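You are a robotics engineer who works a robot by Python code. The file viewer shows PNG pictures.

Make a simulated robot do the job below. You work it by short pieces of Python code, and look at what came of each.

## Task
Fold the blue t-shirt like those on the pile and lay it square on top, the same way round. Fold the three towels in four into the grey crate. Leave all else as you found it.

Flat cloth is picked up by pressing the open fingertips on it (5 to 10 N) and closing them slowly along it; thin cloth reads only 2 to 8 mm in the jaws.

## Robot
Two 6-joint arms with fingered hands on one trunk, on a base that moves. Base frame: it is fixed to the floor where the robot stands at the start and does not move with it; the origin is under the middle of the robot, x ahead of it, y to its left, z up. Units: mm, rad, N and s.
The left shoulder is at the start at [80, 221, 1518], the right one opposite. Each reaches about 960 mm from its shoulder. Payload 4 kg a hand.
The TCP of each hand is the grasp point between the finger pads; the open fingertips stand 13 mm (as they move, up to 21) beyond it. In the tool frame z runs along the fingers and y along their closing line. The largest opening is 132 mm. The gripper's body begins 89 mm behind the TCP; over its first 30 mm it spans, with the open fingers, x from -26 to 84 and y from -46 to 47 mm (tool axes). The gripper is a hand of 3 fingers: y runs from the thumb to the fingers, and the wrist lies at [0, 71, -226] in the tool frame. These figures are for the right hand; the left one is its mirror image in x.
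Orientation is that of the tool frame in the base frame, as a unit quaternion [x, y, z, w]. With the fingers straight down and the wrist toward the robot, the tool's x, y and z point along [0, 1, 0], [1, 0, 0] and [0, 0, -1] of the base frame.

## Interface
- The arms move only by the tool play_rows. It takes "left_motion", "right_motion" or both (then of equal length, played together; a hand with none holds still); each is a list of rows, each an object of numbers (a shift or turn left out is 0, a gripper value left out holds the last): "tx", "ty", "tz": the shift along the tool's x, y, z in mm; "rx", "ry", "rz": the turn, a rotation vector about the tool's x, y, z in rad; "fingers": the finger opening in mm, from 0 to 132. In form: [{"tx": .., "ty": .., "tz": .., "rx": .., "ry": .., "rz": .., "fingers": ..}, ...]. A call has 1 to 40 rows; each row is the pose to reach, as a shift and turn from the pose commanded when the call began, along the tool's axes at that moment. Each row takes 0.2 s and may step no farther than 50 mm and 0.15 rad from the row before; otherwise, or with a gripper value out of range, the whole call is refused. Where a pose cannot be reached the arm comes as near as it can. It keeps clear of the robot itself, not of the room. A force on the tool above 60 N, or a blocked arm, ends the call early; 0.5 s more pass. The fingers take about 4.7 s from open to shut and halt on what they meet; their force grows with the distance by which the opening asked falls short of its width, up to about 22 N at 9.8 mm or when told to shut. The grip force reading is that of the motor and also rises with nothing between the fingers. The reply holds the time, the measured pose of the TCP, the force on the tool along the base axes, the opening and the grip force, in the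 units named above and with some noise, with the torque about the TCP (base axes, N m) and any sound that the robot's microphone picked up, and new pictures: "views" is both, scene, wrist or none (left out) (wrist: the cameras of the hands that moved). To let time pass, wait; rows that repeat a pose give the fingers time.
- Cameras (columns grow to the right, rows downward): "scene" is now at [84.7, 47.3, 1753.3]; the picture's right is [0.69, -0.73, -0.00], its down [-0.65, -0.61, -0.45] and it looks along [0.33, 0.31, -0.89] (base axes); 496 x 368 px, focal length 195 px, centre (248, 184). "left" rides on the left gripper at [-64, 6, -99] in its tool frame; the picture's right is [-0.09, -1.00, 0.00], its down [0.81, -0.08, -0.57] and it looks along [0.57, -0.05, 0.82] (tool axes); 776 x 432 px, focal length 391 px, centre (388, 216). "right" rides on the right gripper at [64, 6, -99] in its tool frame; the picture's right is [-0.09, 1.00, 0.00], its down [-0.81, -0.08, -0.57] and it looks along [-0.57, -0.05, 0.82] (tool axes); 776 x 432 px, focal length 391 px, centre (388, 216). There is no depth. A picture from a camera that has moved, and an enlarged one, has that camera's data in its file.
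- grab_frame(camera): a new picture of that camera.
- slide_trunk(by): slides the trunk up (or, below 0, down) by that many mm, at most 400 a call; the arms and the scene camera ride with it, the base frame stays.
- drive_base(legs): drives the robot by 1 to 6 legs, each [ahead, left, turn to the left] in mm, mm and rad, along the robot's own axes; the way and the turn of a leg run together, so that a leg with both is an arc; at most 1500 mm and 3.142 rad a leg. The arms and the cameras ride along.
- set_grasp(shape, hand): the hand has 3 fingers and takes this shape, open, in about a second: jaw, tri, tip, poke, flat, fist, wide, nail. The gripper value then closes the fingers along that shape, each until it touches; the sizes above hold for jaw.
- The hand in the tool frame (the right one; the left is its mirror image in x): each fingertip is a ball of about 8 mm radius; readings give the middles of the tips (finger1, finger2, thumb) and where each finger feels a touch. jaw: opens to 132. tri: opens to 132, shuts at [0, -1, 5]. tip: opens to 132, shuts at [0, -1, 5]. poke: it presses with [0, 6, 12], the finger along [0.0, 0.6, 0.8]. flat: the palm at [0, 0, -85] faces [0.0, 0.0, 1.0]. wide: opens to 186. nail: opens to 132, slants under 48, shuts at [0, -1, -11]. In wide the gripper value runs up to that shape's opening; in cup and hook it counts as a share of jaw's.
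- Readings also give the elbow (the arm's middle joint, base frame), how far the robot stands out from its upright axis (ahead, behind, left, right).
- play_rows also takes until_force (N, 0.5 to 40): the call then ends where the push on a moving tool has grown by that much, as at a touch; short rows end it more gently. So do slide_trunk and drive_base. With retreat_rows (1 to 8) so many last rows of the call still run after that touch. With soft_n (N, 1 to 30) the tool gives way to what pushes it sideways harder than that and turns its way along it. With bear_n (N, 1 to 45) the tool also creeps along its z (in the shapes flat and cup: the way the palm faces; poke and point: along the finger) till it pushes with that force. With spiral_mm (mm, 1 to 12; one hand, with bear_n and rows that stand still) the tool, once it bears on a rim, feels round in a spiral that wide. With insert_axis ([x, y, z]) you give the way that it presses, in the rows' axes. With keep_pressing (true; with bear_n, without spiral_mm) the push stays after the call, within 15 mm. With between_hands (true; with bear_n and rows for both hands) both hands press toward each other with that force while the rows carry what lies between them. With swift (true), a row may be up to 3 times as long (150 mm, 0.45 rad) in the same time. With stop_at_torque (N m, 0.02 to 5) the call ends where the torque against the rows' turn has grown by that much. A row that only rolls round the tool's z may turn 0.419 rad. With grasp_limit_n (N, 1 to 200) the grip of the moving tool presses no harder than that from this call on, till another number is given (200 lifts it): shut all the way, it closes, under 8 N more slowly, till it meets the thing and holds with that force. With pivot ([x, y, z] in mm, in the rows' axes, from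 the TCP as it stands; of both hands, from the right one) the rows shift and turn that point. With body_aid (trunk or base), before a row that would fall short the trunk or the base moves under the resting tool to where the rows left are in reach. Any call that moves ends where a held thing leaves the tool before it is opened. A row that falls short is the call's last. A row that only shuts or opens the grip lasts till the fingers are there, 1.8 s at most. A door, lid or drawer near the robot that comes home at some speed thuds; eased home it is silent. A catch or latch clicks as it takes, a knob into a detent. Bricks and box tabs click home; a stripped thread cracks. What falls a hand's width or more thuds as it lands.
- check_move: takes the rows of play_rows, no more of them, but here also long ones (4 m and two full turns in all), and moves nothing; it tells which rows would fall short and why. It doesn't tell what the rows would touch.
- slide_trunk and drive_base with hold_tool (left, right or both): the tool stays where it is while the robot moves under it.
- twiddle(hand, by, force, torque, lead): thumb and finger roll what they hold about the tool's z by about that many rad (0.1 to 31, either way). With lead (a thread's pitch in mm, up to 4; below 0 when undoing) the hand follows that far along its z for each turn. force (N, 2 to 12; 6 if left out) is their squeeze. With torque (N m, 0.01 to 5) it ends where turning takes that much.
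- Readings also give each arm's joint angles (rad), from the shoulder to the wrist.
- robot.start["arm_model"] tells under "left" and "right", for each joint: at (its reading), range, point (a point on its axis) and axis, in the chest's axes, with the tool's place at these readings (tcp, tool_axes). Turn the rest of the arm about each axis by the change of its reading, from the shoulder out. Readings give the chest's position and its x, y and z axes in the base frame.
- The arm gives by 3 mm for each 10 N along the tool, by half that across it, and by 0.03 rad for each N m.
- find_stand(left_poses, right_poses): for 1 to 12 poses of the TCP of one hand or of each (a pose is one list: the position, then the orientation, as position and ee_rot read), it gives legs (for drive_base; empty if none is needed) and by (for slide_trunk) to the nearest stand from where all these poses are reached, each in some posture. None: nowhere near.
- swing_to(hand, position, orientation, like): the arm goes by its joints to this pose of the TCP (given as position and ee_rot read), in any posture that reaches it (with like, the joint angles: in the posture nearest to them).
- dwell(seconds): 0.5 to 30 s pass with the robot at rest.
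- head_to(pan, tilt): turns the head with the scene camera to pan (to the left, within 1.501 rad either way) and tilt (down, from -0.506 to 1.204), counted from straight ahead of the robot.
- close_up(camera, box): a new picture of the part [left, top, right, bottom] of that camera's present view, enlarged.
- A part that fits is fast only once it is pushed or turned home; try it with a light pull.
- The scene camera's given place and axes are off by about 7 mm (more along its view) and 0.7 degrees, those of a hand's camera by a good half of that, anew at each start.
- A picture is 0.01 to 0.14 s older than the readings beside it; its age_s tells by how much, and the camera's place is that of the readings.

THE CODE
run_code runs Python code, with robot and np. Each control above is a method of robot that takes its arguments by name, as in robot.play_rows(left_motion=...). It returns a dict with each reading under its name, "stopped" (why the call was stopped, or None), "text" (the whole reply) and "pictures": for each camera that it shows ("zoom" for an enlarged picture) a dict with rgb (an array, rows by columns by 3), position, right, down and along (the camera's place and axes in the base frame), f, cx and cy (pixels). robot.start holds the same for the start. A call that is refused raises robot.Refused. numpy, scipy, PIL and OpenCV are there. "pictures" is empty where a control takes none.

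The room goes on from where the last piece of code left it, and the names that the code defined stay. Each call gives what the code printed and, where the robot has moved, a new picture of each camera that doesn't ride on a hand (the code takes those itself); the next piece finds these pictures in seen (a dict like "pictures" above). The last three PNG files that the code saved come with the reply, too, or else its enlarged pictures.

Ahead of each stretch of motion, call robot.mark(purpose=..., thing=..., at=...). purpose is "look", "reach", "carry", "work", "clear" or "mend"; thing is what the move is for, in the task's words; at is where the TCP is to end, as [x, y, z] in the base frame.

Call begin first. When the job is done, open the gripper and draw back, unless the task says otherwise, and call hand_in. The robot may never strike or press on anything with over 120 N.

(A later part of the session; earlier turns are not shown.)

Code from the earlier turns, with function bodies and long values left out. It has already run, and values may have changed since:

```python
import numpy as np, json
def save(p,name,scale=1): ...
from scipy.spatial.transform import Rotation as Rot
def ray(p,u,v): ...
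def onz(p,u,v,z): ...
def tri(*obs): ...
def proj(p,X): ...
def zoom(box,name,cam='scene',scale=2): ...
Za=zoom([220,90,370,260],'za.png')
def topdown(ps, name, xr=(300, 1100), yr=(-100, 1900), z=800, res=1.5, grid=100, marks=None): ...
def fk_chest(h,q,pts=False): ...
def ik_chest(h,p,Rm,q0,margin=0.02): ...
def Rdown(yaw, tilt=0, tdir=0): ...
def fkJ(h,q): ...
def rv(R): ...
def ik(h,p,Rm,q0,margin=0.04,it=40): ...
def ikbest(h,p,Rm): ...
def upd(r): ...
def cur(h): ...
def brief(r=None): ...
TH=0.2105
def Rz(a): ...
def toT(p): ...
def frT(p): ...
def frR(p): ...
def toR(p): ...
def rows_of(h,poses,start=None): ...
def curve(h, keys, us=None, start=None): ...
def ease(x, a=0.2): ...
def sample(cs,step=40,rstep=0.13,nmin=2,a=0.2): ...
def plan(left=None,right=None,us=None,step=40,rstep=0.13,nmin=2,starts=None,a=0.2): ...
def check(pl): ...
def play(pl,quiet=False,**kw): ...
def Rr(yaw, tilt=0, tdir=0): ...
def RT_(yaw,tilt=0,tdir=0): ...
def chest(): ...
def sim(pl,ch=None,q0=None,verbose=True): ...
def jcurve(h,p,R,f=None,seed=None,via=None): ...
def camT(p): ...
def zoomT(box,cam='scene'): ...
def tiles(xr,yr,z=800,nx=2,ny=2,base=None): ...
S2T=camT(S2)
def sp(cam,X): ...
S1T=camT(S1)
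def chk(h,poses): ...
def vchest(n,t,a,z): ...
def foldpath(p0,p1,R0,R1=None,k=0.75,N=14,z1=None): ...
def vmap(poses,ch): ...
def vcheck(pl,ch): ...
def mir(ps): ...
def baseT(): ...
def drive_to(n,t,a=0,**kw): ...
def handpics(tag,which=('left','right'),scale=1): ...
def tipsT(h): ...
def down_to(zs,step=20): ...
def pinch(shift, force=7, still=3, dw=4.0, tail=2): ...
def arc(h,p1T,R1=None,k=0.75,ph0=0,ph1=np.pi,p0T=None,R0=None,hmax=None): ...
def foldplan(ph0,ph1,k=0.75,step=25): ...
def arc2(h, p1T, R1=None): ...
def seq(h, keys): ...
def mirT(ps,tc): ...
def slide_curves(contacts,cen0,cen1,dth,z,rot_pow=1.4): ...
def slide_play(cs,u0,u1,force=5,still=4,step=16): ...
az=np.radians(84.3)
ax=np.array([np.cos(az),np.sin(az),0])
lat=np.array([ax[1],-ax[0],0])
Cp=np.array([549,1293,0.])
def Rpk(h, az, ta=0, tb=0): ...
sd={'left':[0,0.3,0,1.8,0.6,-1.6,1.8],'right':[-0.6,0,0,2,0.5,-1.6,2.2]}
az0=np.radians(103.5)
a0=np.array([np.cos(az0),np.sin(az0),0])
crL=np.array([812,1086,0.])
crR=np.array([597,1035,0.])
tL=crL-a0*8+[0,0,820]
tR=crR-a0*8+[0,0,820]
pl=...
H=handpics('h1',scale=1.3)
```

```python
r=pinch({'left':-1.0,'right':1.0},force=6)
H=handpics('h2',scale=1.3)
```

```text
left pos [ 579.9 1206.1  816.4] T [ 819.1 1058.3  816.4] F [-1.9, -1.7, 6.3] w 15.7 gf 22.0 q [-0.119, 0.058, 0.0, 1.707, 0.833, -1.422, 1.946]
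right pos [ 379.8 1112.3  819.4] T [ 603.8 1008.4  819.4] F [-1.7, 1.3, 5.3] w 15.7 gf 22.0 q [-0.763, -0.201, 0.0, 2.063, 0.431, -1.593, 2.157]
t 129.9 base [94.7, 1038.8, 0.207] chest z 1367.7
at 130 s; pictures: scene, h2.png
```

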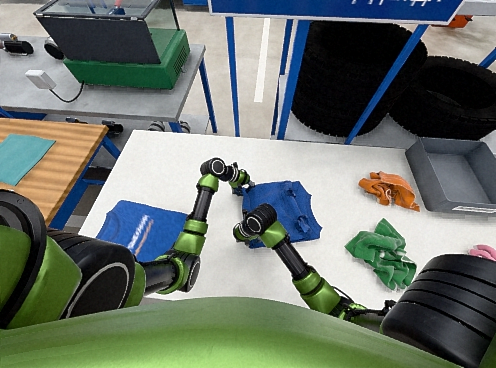

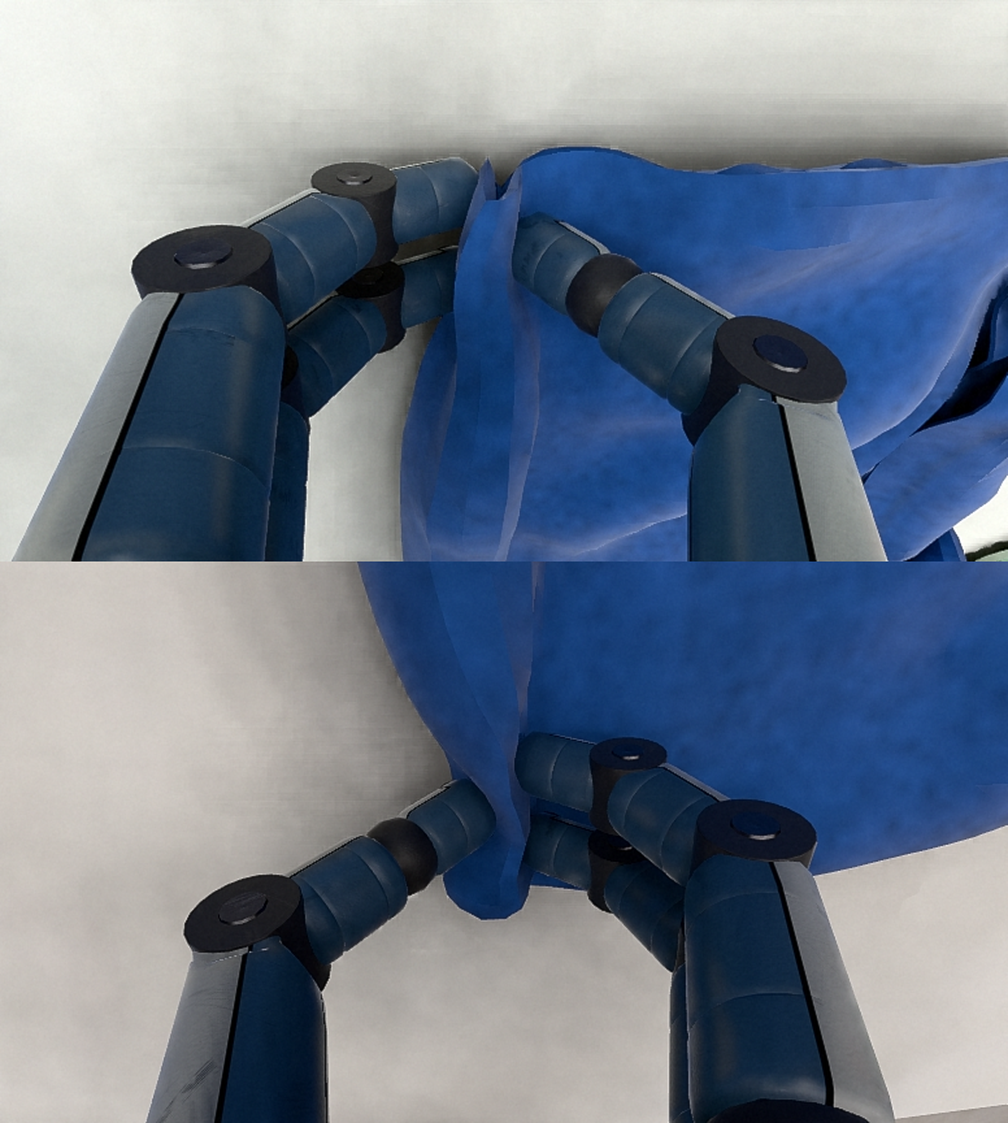

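```python
pL=toT(cur('left')[0]);pR=toT(cur('right')[0])
robot.mark(purpose='carry',thing='folded blue t-shirt',at=frT([pL[0],pL[1],1200]).tolist())
pl=plan(left=[(frT(np.r_[pL[:2]-a0[:2]*10,980]),Rpk('left',az0,-0.15,0.18),None)],right=[(frT(np.r_[pR[:2]-a0[:2]*10,980]),Rpk('right',az0,-0.1,0.18),None)],step=20)
sim(pl);r=play(pl)
if not r['stopped']:
    r=upd(robot.slide_trunk(by=218));brief(r)
H=handpics('h3',scale=1.0)
p=zoomT([190,140,340,270]);save(p,'za.png',2.2)
```

```text
left n 11 maxerr 1.4 at 10 q end [-0.2, 0.14, 0.0, 2.11, 0.68, -1.65, 2.21] q6min -1.65 elbow zmin 996
right n 11 maxerr 1.4 at 8 q end [-0.72, -0.14, 0.0, 2.5, 0.47, -1.88, 2.25] q6min -1.88 elbow zmin 991
left pos [ 584.5 1196.8  978.1] T [ 821.7 1048.3  978.1] F [-1.2, -3.9, 0.0] w 15.4 gf 21.5 q [-0.204, 0.127, 0.0, 2.129, 0.681, -1.648, 2.208]
right pos [ 385.4 1102.8  977. ] T [607.3 997.9 977. ] F [-1.2, -0.6, -0.8] w 13.6 gf 22.1 q [-0.731, -0.148, 0.0, 2.505, 0.464, -1.878, 2.257]
t 133.0 base [94.7, 1038.8, 0.207] chest z 1367.6
left pos [ 584.9 1196.7 1195.4] T [ 822.  1048.1 1195.4] F [-0.8, -3.2, 0.3] w 15.0 gf 21.6 q [-0.204, 0.126, 0.0, 2.128, 0.679, -1.644, 2.206]
right pos [ 385.5 1102.3 1194.5] T [ 607.3  997.4 1194.5] F [-0.5, -0.3, -0.8] w 13.6 gf 21.8 q [-0.731, -0.152, 0.0, 2.503, 0.463, -1.874, 2.253]
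t 136.6 base [94.7, 1038.8, 0.207] chest z 1586.0
at 138 s; pictures: scene, h3.png, za.png
```

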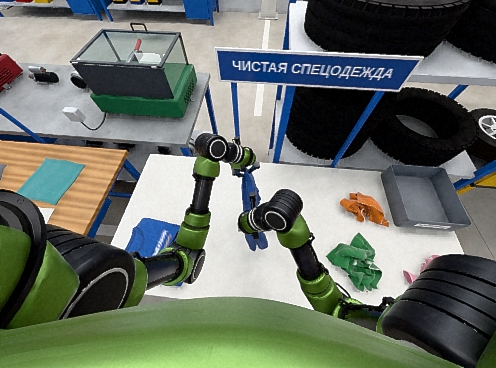

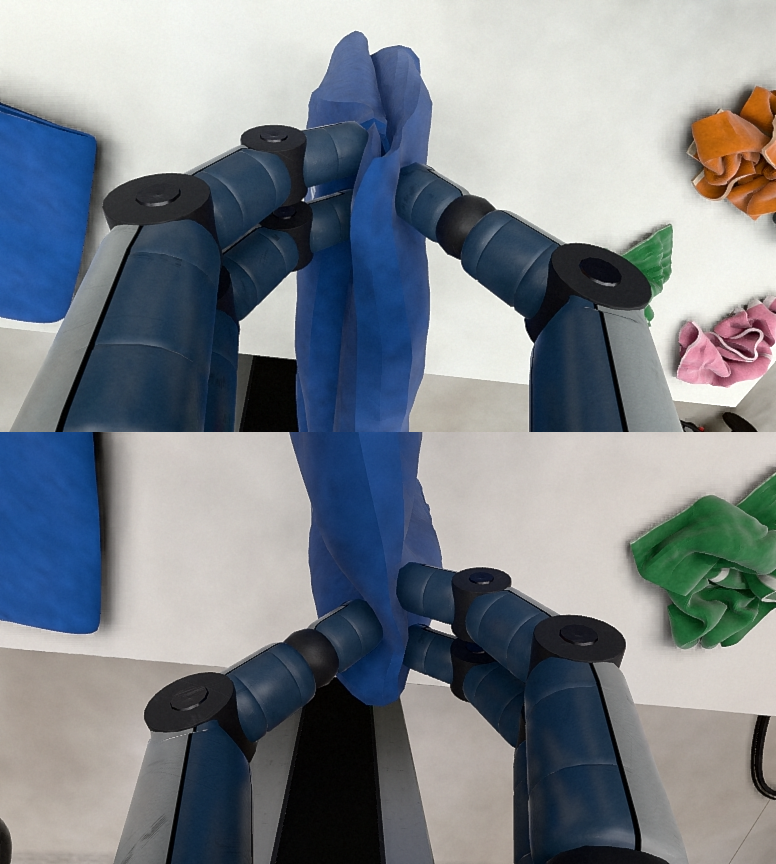

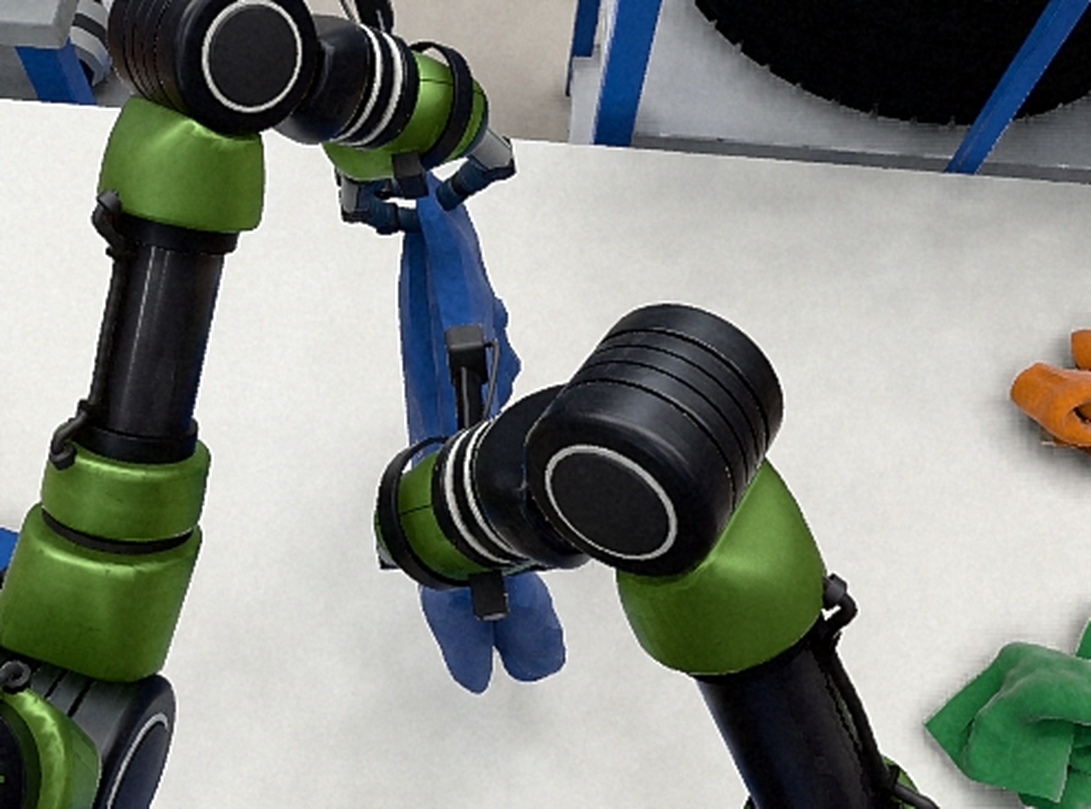

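```python
for uv in [(410,205),(97,440),(240,420),(390,335)]: print('lift',onz(S1T,uv[0]/2.5,uv[1]/2.5,0))
b=baseT()
r=upd(robot.drive_base(legs=[[float(85-b[0]),250,0],[0,float(1500-b[1]-250),0]]));print(r['stopped'],baseT());brief(r)
S5=camT(r['pictures']['scene'])
def laypose(h,d,z,ta,tb):
    sg=1 if h=='left' else -1
    return (frT(Cp+ax*d+lat*sg*109+[0,0,z]),Rpk(h,az,ta,tb),None)
pl=plan(left=[laypose('left',385,1197,-0.15,0.18)],right=[laypose('right',385,1197,-0.1,0.12)],step=20,rstep=0.06)
sim(pl);t=check(pl);print(t)
```

```text
lift [-736.6 8713.9    0. ]
lift [-2318.8  3180.1    -0. ]
lift [-1552.5  3169.9     0. ]
lift [-723.6 4172.1    0. ]
None [  90.4 1495.6   -0. ]
left pos [ 267.3 1635.  1196.2] T [ 603.  1543.1 1196.2] F [-1.3, -3.0, 0.2] w 15.0 gf 21.8 q [-0.204, 0.126, 0.0, 2.129, 0.679, -1.646, 2.208]
right pos [  67.8 1541.6 1195.1] T [ 388.4 1493.4 1195.1] F [-1.0, -0.3, -1.1] w 13.6 gf 22.7 q [-0.733, -0.15, 0.0, 2.505, 0.463, -1.876, 2.257]
t 144.6 base [-224.1, 1481.5, 0.199] chest z 1586.1
left n 14 maxerr 0.3 at 11 q end [0.13, 0.42, 0.0, 1.7, 0.96, -1.96, 1.74] q6min -1.96 elbow zmin 1221
right n 14 maxerr 0.2 at 1 q end [-0.94, 0.36, 0.0, 1.86, 0.21, -1.65, 2.64] q6min -1.88 elbow zmin 1208
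right hand would fall short: row 10, 11, 12, 13, 14 (row 10: the arm would meet the other arm; short by 16.0 mm and 0.017 rad; no clear posture reaches the last pose from here; it does with the base 71.0 mm ahead and -71.0 to the left; with body_aid the robot looks for a place from which the rows are in reach)
left fingertips at the last pose, as now bent (base frame): [[343.0, 1791.0, 1193.0], [319.0, 1787.0, 1190.0], [332.0, 1768.0, 1197.0]]
right fingertips at the last pose, as now bent (base frame): [[128.0, 1745.0, 1195.0], [104.0, 1742.0, 1193.0], [114.0, 1762.0, 1195.0]]
at 145 s; pictures: scene
```

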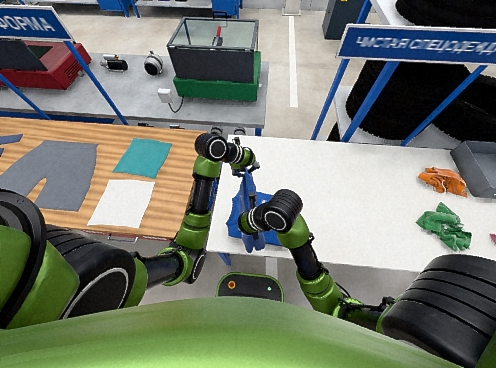

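```python
def layk(dstart,taL,taR):
    L=[laypose('left',d,z,ta,tb) for d,z,ta,tb in[(dstart,1195,taL,0.15),(300,1130,taL,0.1),(200,1040,taL/2,0.05),(100,945,0,0),(25,865,0.1,0)]]
    R=[laypose('right',d,z,ta,tb) for d,z,ta,tb in[(dstart,1195,taR,0.08),(300,1130,taR,0.05),(200,1040,taR,0.0),(100,945,taR,0),(25,865,0.3,0)]]
    return {'left':L,'right':R}
for dstart,taL,taR in [(365,-0.25,0.15),(365,-0.3,0.3),(385,-0.3,0.3)]:
    print(dstart,taL,taR,[l[:160] for l in check(layk(dstart,taL,taR)).split('\n') if 'fingertips' not in l])
```

```text
365 -0.25 0.15 ['left hand would fall short: row 5 (row 5: the arm is stretched; short by 78.0 mm and 0.07 rad; the last pose is in reach with the trunk moved by -550.0 mm; with', 'right hand would fall short: row 1 (row 1: the arm would meet the other arm; short by 14.0 mm and 0.035 rad; another posture of the arm reaches the last pose; w']
365 -0.3 0.3 ['left hand would fall short: row 5 (row 5: the arm is stretched; short by 78.0 mm and 0.07 rad; the last pose is in reach with the trunk moved by -550.0 mm; with']
385 -0.3 0.3 ['left hand would fall short: row 5 (row 5: the arm is stretched; short by 78.0 mm and 0.07 rad; the last pose is in reach with the trunk moved by -550.0 mm; with']
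at 148 s; pictures: scene
```

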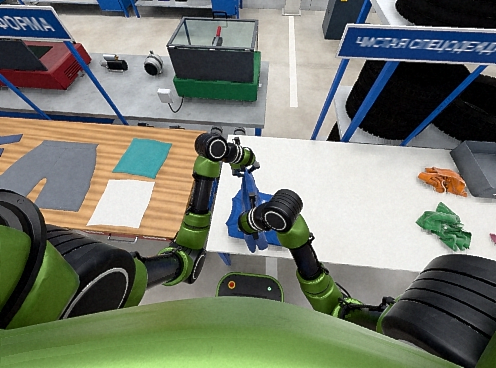

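```python
robot.mark(purpose='carry',thing='folded blue t-shirt onto the pile',at=laypose('left',25,860,0,0)[0].tolist())
pl=plan(left=[laypose('left',372,1196,-0.28,0.15)],right=[laypose('right',372,1196,0.3,0.08)],step=16,rstep=0.06)
t=check(pl);print(t.split('\n')[0])
if t.startswith('every'):
    r=play(pl)
    H=handpics('h3',scale=1.0)
    p=zoomT([150,140,290,260]);save(p,'za.png',2.2);Zh=p
```

```text
every row is in reach
left pos [ 332.5 1764.9 1195.6] T [ 693.9 1656.5 1195.6] F [-1.3, -2.9, 0.2] w 15.0 gf 22.2 q [0.145, 0.419, 0.0, 1.662, 1.091, -1.944, 1.765]
right pos [ 116.3 1740.6 1195.4] T [ 477.4 1677.9 1195.4] F [-0.6, -2.3, -0.2] w 13.6 gf 21.8 q [-0.78, 0.126, 0.0, 2.077, 0.546, -1.344, 2.52]
t 152.4 base [-223.6, 1487.8, 0.201] chest z 1586.1
at 153 s; pictures: scene, h3.png, za.png
```

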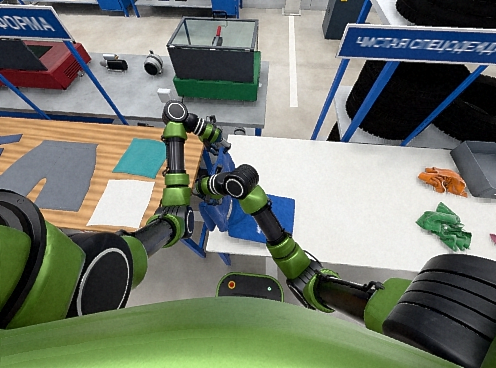

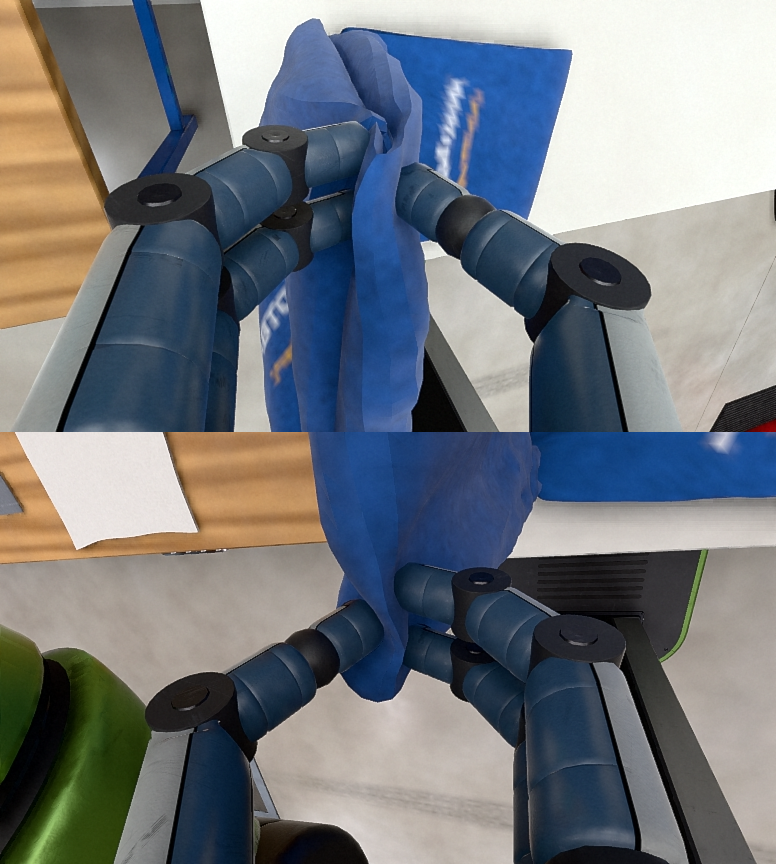

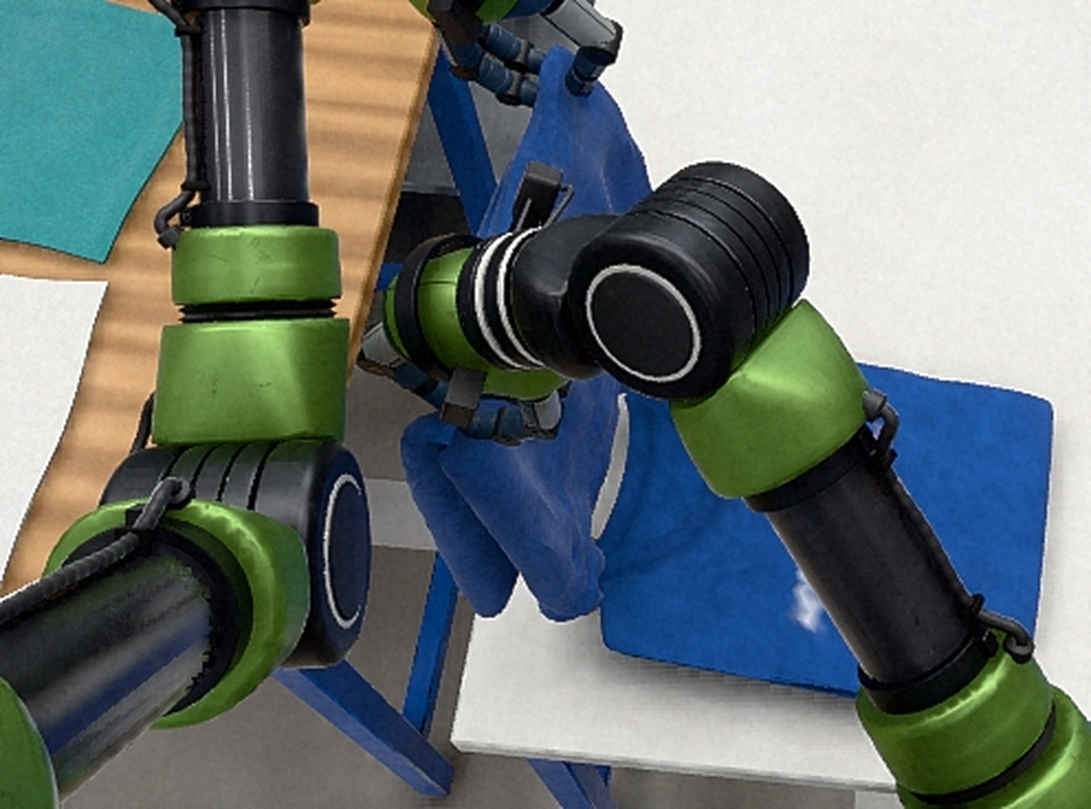

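```python
K=[(345,1163,-0.25,0.13,0.3,0.06),(305,1135,-0.2,0.1,0.28,0.04),(200,1038,-0.08,0.05,0.22,0)]
pl=plan(left=[laypose('left',k[0],k[1],k[2],k[3]) for k in K],right=[laypose('right',k[0],k[1],k[4],k[5]) for k in K],step=18,rstep=0.06)
t=check(pl);print(t.split('\n')[0])
if t.startswith('every'):
    r=play(pl)
    H=handpics('h3',scale=1.0)
    p=zoomT([180,150,310,260]);save(p,'za.png',2.2);Zh=p
```

```text
every row is in reach
left pos [ 353.4 1589.3 1038.4] T [ 677.7 1480.4 1038.4] F [-0.8, -1.9, 0.2] w 14.0 gf 21.7 q [-0.279, 0.386, 0.0, 1.311, 0.761, -1.492, 1.752]
right pos [ 136.1 1565.6 1038.3] T [ 460.2 1502.6 1038.3] F [-0.5, -1.4, 0.2] w 13.6 gf 21.9 q [-0.379, -0.225, 0.0, 1.998, 0.817, -1.339, 2.023]
t 157.8 base [-223.6, 1487.8, 0.201] chest z 1586.1
at 158 s; pictures: scene, h3.png, za.png
```

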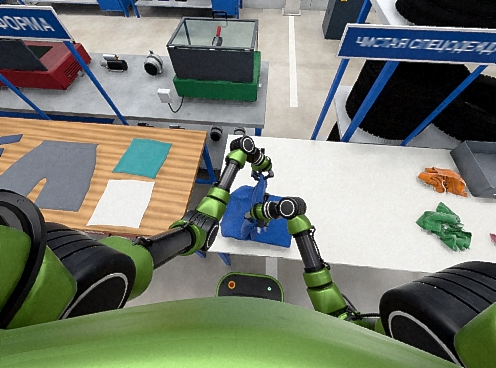

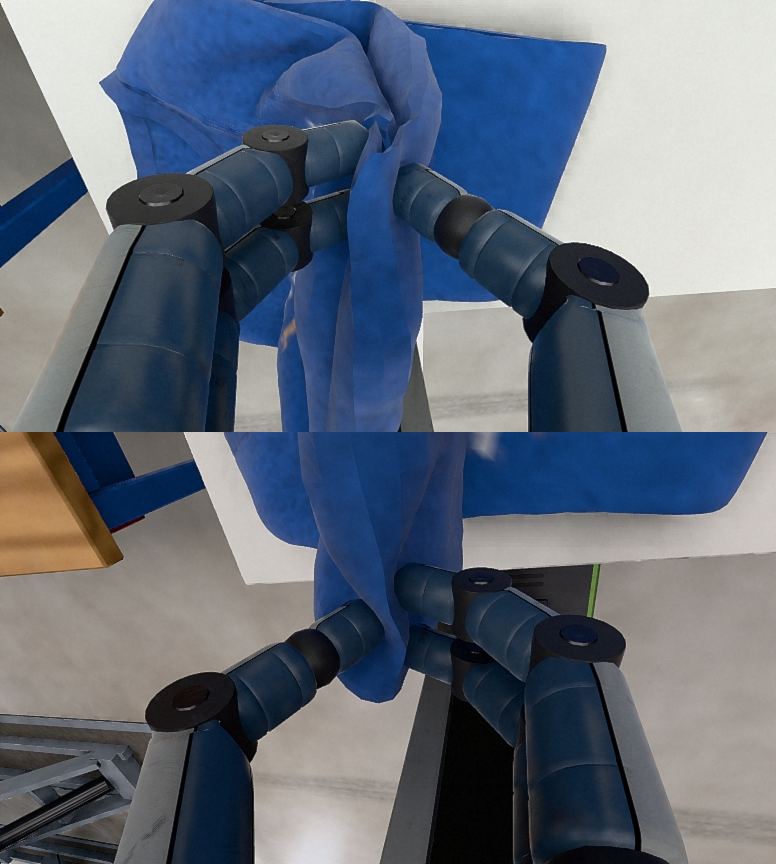

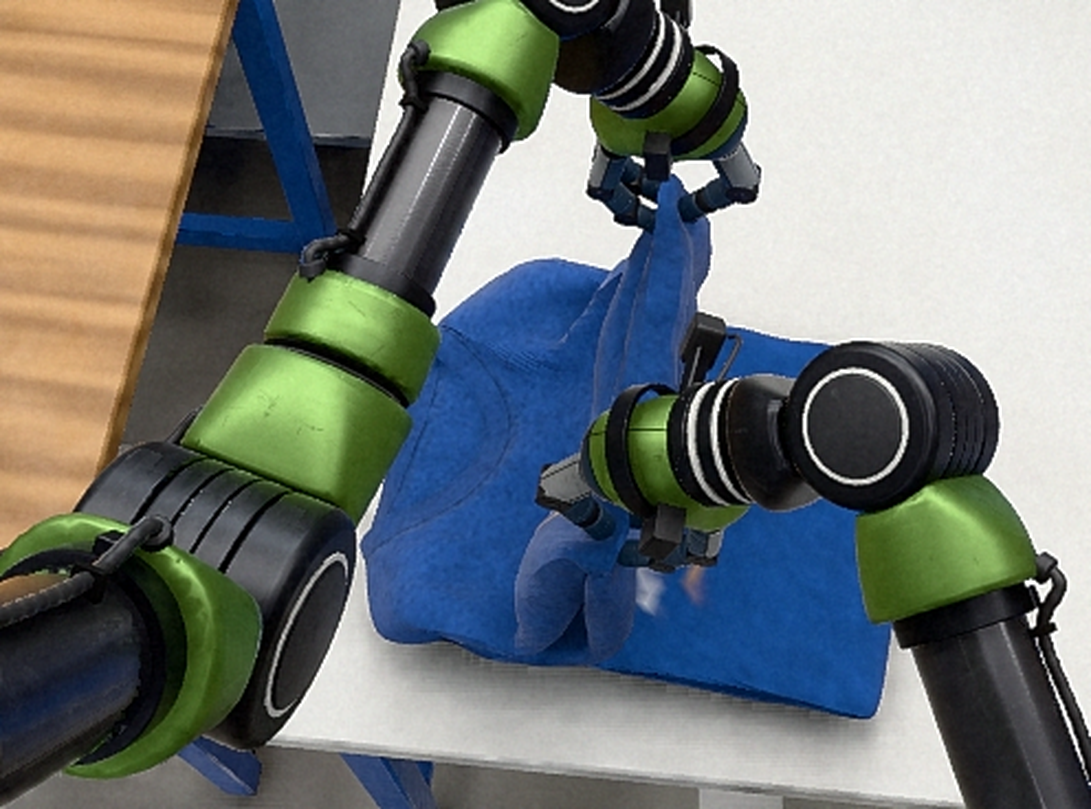

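```python
def dl(p): q=np.asarray(p)-Cp;return np.array([q@ax,q@lat])
print('far tip',dl(onz(H['left'],100,82,845)),'near tip',dl(onz(Zh,362/2.2,540/2.2,845)),'near corner',dl(onz(Zh,380/2.2,637/2.2,845)))
print('pile fr',dl(onz(H['left'],606,44,829)),'pile nr',dl(onz(H['right'],725,508-432,829)),dl(onz(Zh,875/2.2,716/2.2,829)))
r=upd(robot.slide_trunk(by=-130,hold_tool='both'));brief(r)
K=[(110,950,0.05,0,0.2,0),(50,890,0.15,0,0.25,0),(22,866,0.2,0,0.28,0)]
pl=plan(left=[laypose('left',k[0],k[1],k[2],k[3]) for k in K],right=[laypose('right',k[0],k[1],k[4],k[5]) for k in K],step=18,rstep=0.06)
sim(pl);t=check(pl);print(t.split('\n')[0])
```

```text
far tip [379.8  85.7] near tip [379.9 -80.6] near corner [ 350.2 -144.3]
pile fr [ 10.8 134. ] pile nr [  21.6 -137.7] [  12.1 -129.2]
left pos [ 352.5 1590.1 1039.3] T [ 677.  1481.3 1039.3] F [-1.1, -2.7, -0.2] w 14.0 gf 21.8 q [-0.283, 0.454, 0.0, 1.595, 0.764, -1.749, 1.998]
right pos [ 136.3 1565.4 1039.2] T [ 460.4 1502.4 1039.2] F [-0.7, -1.7, 0.5] w 13.6 gf 22.1 q [-0.379, -0.119, 0.0, 2.299, 0.791, -1.623, 2.316]
t 160.5 base [-223.6, 1487.8, 0.201] chest z 1456.6
left n 18 maxerr 0.2 at 2 q end [-0.66, 0.87, 0.0, 0.37, 0.5, -1.01, 1.92] q6min -1.74 elbow zmin 1138
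right n 18 maxerr 0.2 at 2 q end [0.29, -0.29, 0.0, 1.91, 0.97, -1.76, 1.5] q6min -1.76 elbow zmin 1080
every row is in reach
at 161 s; pictures: scene
```

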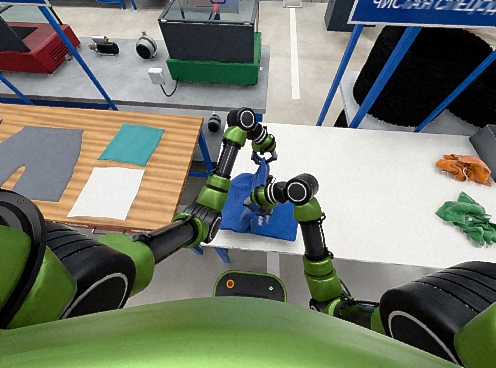

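```python
r=play(pl)
H=handpics('h3',scale=1.0)
pile_pts=[[415,1311],[684,1280],[447,1628],[722,1600],[511,1646],[655,1633]]
T5=tiles((380,780),(1230,1720),z=840,nx=1,ny=1)
topdown(T5,'t4.png',xr=(360,780),yr=(1200,1720),res=0.5,z=840,grid=50,marks=pile_pts);
```

```text
left pos [ 373.3 1411.4  865.7] T [ 660.  1302.2  865.7] F [-0.4, 0.7, 0.8] w 13.3 gf 22.1 q [-0.668, 0.853, 0.0, 0.421, 0.487, -1.033, 1.951]
right pos [ 155.  1388.   865.5] T [ 441.6 1325.   865.5] F [-0.4, -1.1, -0.2] w 13.3 gf 22.1 q [0.295, -0.3, 0.0, 1.916, 0.969, -1.765, 1.492]
t 164.6 base [-223.6, 1487.8, 0.202] chest z 1456.5
at 167 s; pictures: scene, h3.png, t4.png
```

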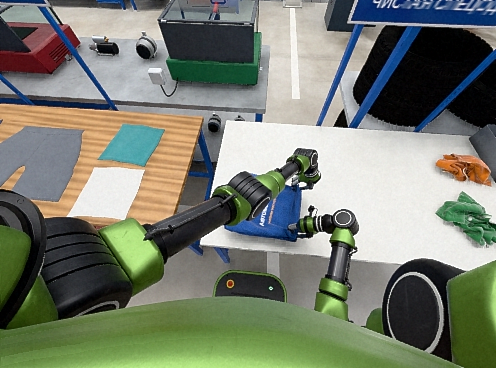

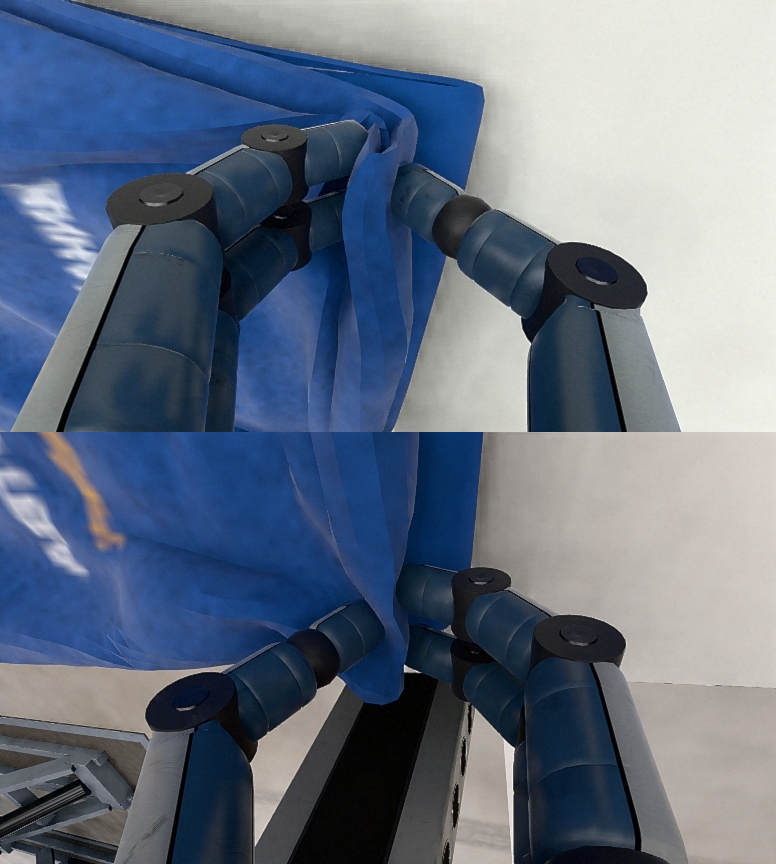

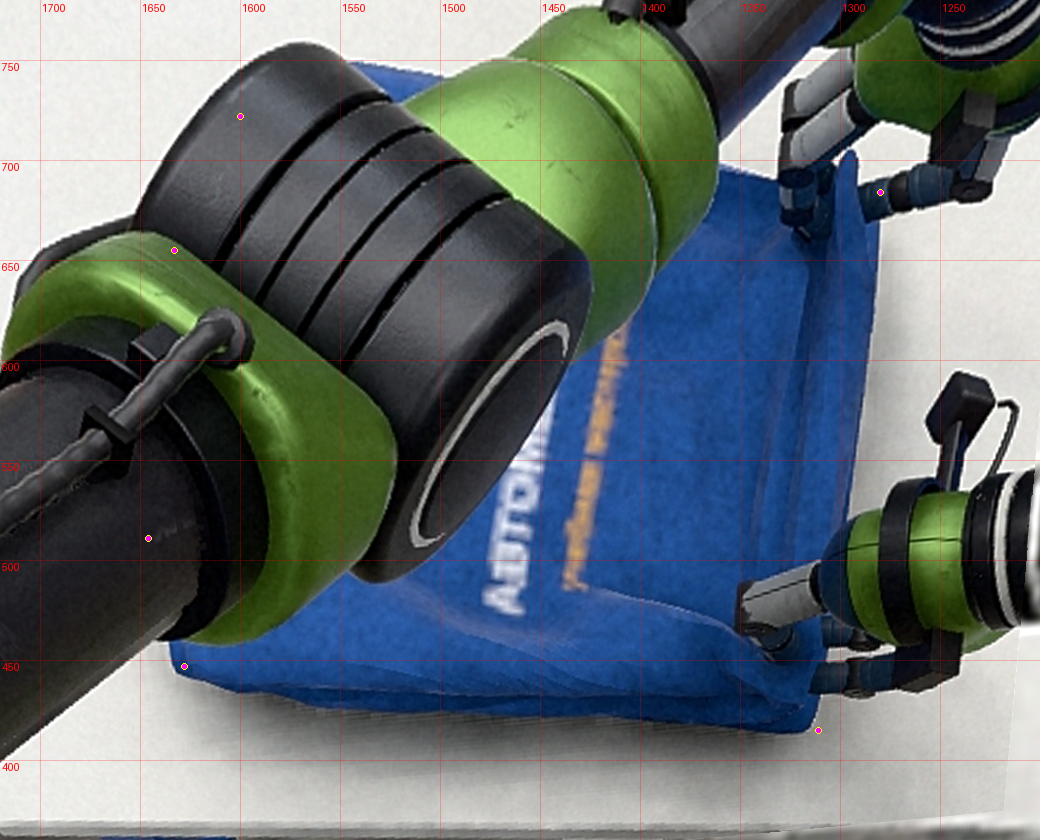

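```python
def lp(h,d,z,ta,f,n):
    p,R,_=laypose(h,d,z,ta,0);return (toT(p),R,f,n)
pl={'left':seq('left',[lp('left',22,861,0.15,None,1),lp('left',8,861,0.05,44,6),lp('left',-6,868,-0.05,44,3),lp('left',-10,905,-0.1,44,3)]),
    'right':seq('right',[lp('right',22,861,0.28,None,1),lp('right',8,861,0.28,44,6),lp('right',-6,868,0.28,44,3),lp('right',-14,905,0.25,44,3)])}
sim(pl);t=check(pl);print(t.split('\n')[0])
if t.startswith('every'):
    robot.mark(purpose='clear',thing='folded blue t-shirt on the pile',at=pl['left'][-1][0].tolist())
    r=play(pl)
    H=handpics('h3',scale=1.0)
    T5=tiles((380,780),(1230,1720),z=840,nx=1,ny=1)
    topdown(T5,'t4.png',xr=(360,780),yr=(1200,1720),res=0.5,z=840,grid=50,marks=pile_pts);
```

```text
left n 13 maxerr 2.3 at 7 q end [-0.61, 0.7, 0.0, 0.77, 0.75, -1.13, 1.89] q6min -1.13 elbow zmin 1194
right n 13 maxerr 2.3 at 9 q end [0.4, -0.27, 0.0, 2.01, 0.97, -1.92, 1.54] q6min -1.92 elbow zmin 1085
every row is in reach
left pos [ 376.2 1381.5  904.3] T [ 656.6 1272.4  904.3] F [-1.1, -2.5, 0.2] w 43.8 gf 0.1 q [-0.616, 0.686, 0.0, 0.799, 0.749, -1.141, 1.894]
right pos [ 160.  1352.8  904.8] T [ 439.1 1289.5  904.8] F [-0.5, -1.2, 0.4] w 44.4 gf 0.1 q [0.407, -0.278, 0.0, 2.019, 0.974, -1.925, 1.527]
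t 172.8 base [-223.6, 1487.8, 0.201] chest z 1456.5
at 173 s; pictures: scene, h3.png, t4.png
```

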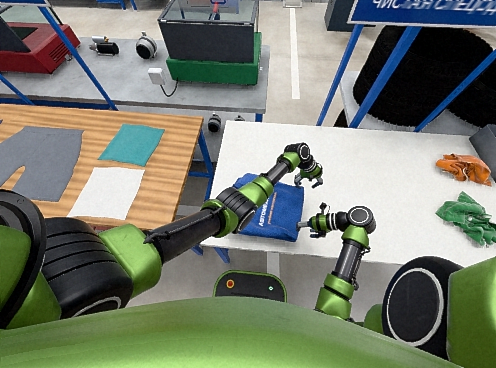

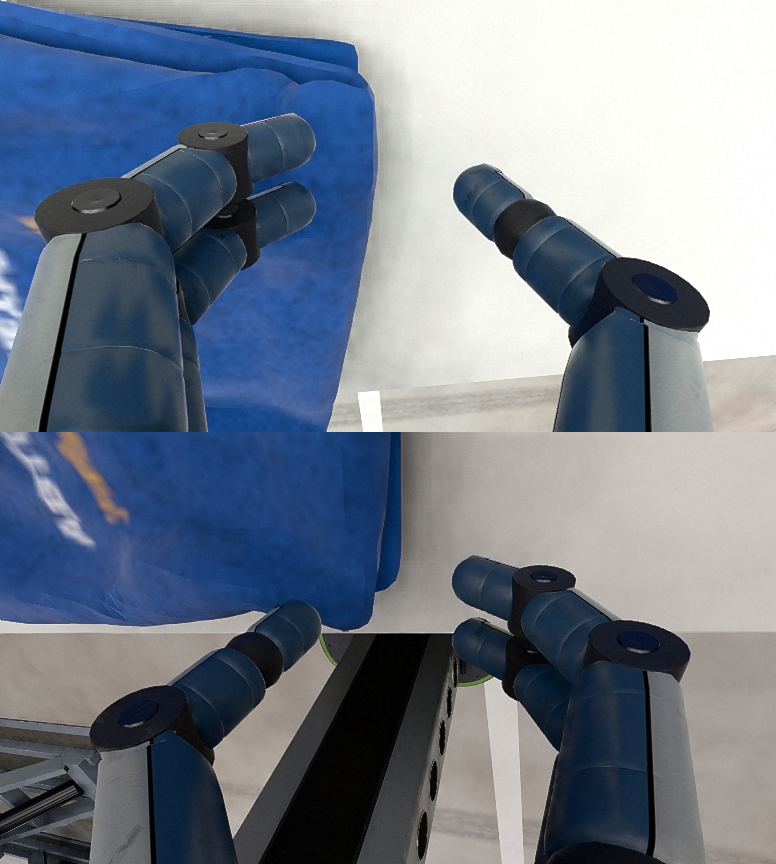

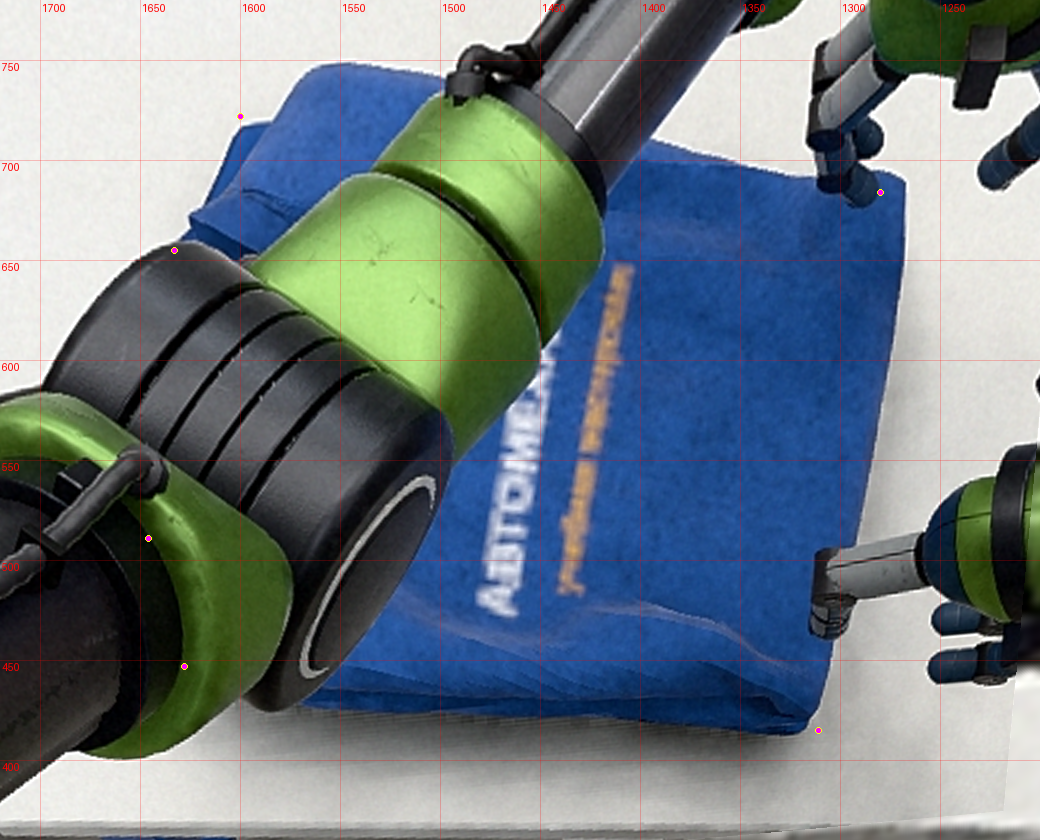

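```python
robot.mark(purpose='clear',thing='folded blue t-shirt on the pile',at=frR([430,450,990]).tolist())
pl=plan(left=[(frR([520,-60,975]),Rr(1.7),None),(frR([480,220,990]),Rr(2.3),None),(frR([430,450,990]),Rr(2.7),None)],
        right=[(frR([370,-270,945]),Rr(-2.1),None),(frR([410,-350,975]),Rr(-2.35),None),(frR([430,-420,990]),Rr(-2.5),None)],us=[0.3,0.67,1],step=46)
sim(pl);t=check(pl);print(t.split('\n')[0])
if t.startswith('every'):
    r=play(pl)
    T5=tiles((380,780),(1230,1720),z=840,nx=1,ny=1);save(T5[1],'za.png',2.2)
    topdown(T5,'t4.png',xr=(360,780),yr=(1200,1720),res=0.5,z=840,grid=50,marks=pile_pts);
    H=handpics('h3',which=('left',),scale=1.3)
```

```text
left n 22 maxerr 0.2 at 20 q end [0.74, 0.09, 0.0, 1.97, 0.65, -1.72, 2.16] q6min -1.72 elbow zmin 1082
right n 22 maxerr 0.3 at 7 q end [0.68, 0.06, 0.0, 2.01, 0.69, -1.81, 2.08] q6min -1.91 elbow zmin 1079
every row is in reach
left pos [ 109.2 2016.1  991.2] T [ 528.1 1948.8  991.2] F [0.4, -2.0, 1.5] w 43.8 gf 0.1 q [0.744, 0.087, 0.0, 1.986, 0.651, -1.73, 2.173]
right pos [ 281.  1163.1  990.9] T [ 517.8 1078.7  990.9] F [-0.3, -0.7, 0.6] w 44.4 gf 0.0 q [0.682, 0.058, 0.0, 2.021, 0.691, -1.813, 2.082]
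t 177.9 base [-223.6, 1487.8, 0.201] chest z 1456.5
at 178 s; pictures: scene, za.png, t4.png, h3.png
```

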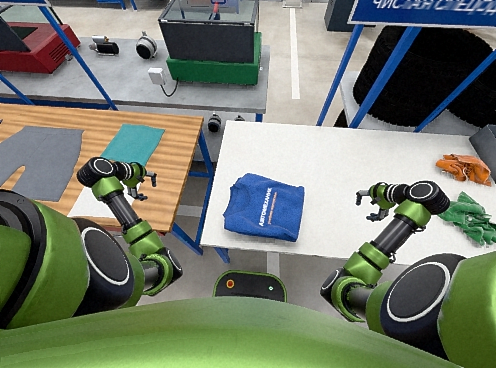

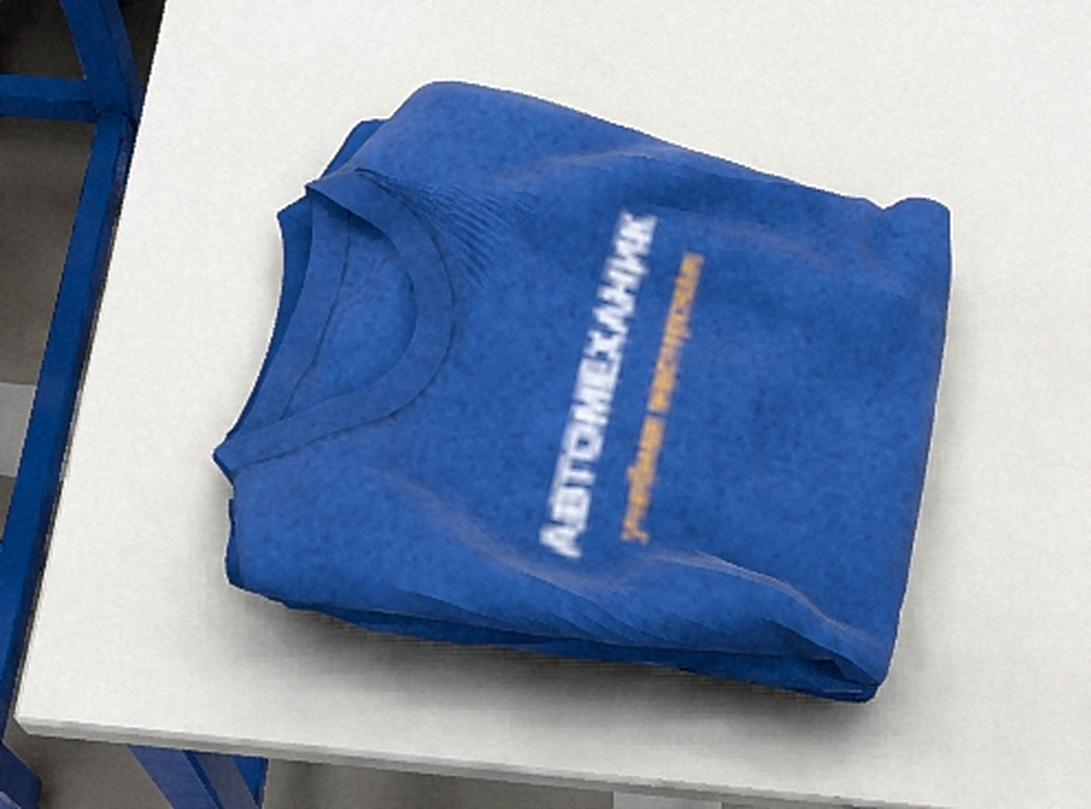

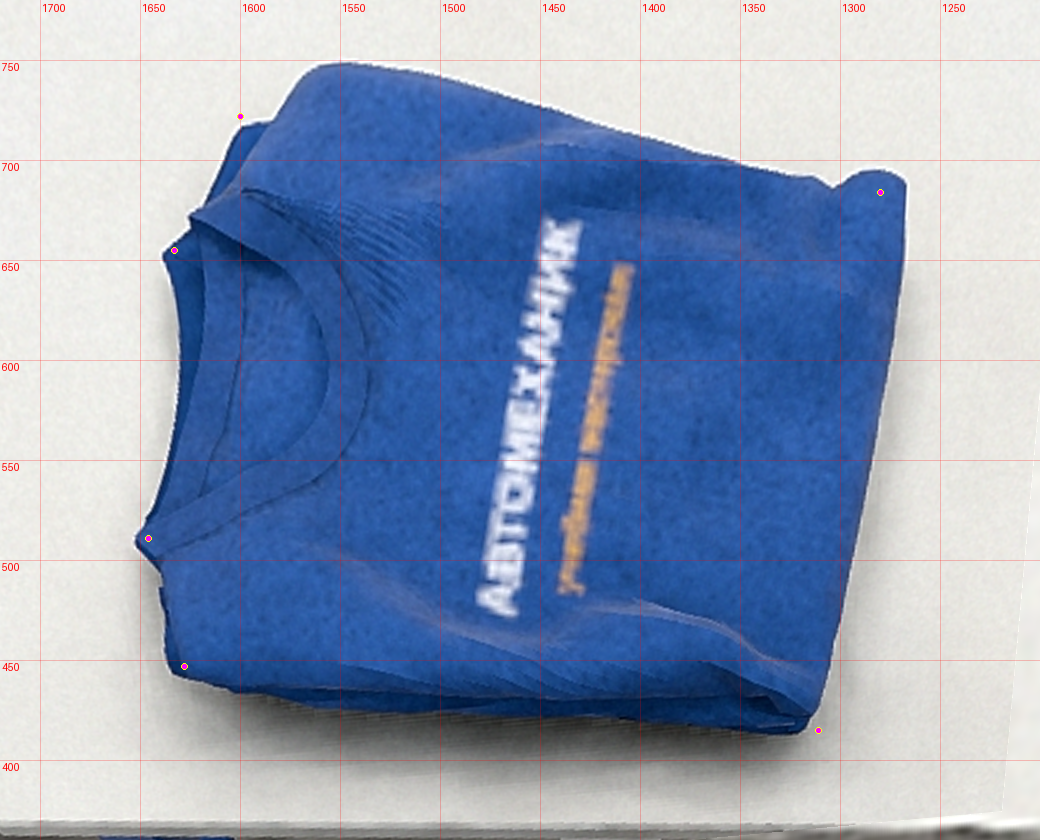

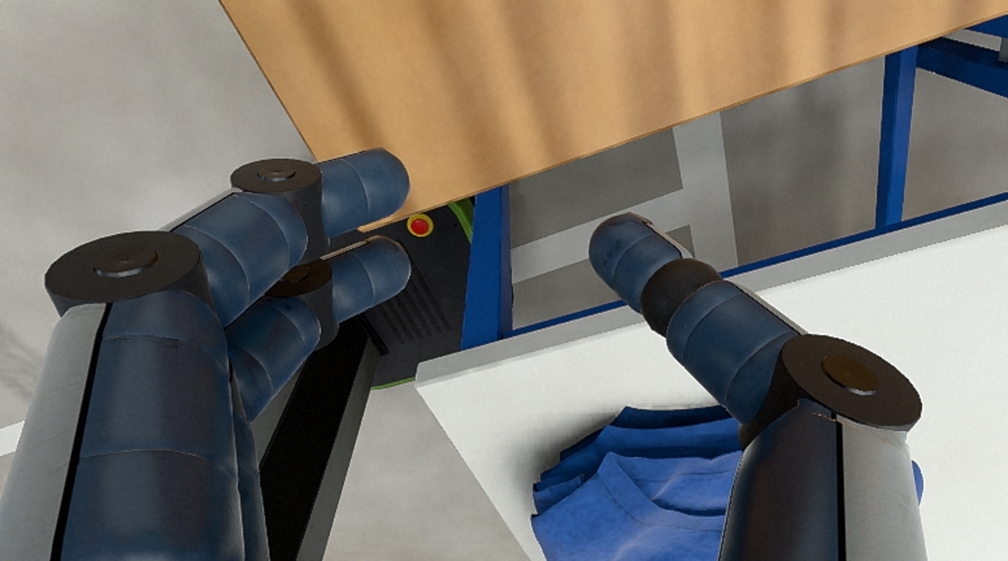

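```python
pL_=zoomT([390,290,730,432],'left');save(pL_,'za.png',1.5)
H=handpics('h3',which=('right',),scale=1.3)
print('near tip',tri((T5[1],214/2.2,457/2.2),(camT(robot.grab_frame(camera='left')['pictures']['left']),607/1.3,454/1.3)))
print('far bulge',tri((T5[1],430/2.2,84/2.2),(camT(robot.grab_frame(camera='left')['pictures']['left']),921/1.3,480/1.3)))
```

```text
near tip (array([ 506.1, 1653. ,  838.8]), [2.7, 2.7])
far bulge (array([ 730.6, 1561.2,  858.1]), [3.0, 3.0])
at 178 s; pictures: za.png, h3.png
```

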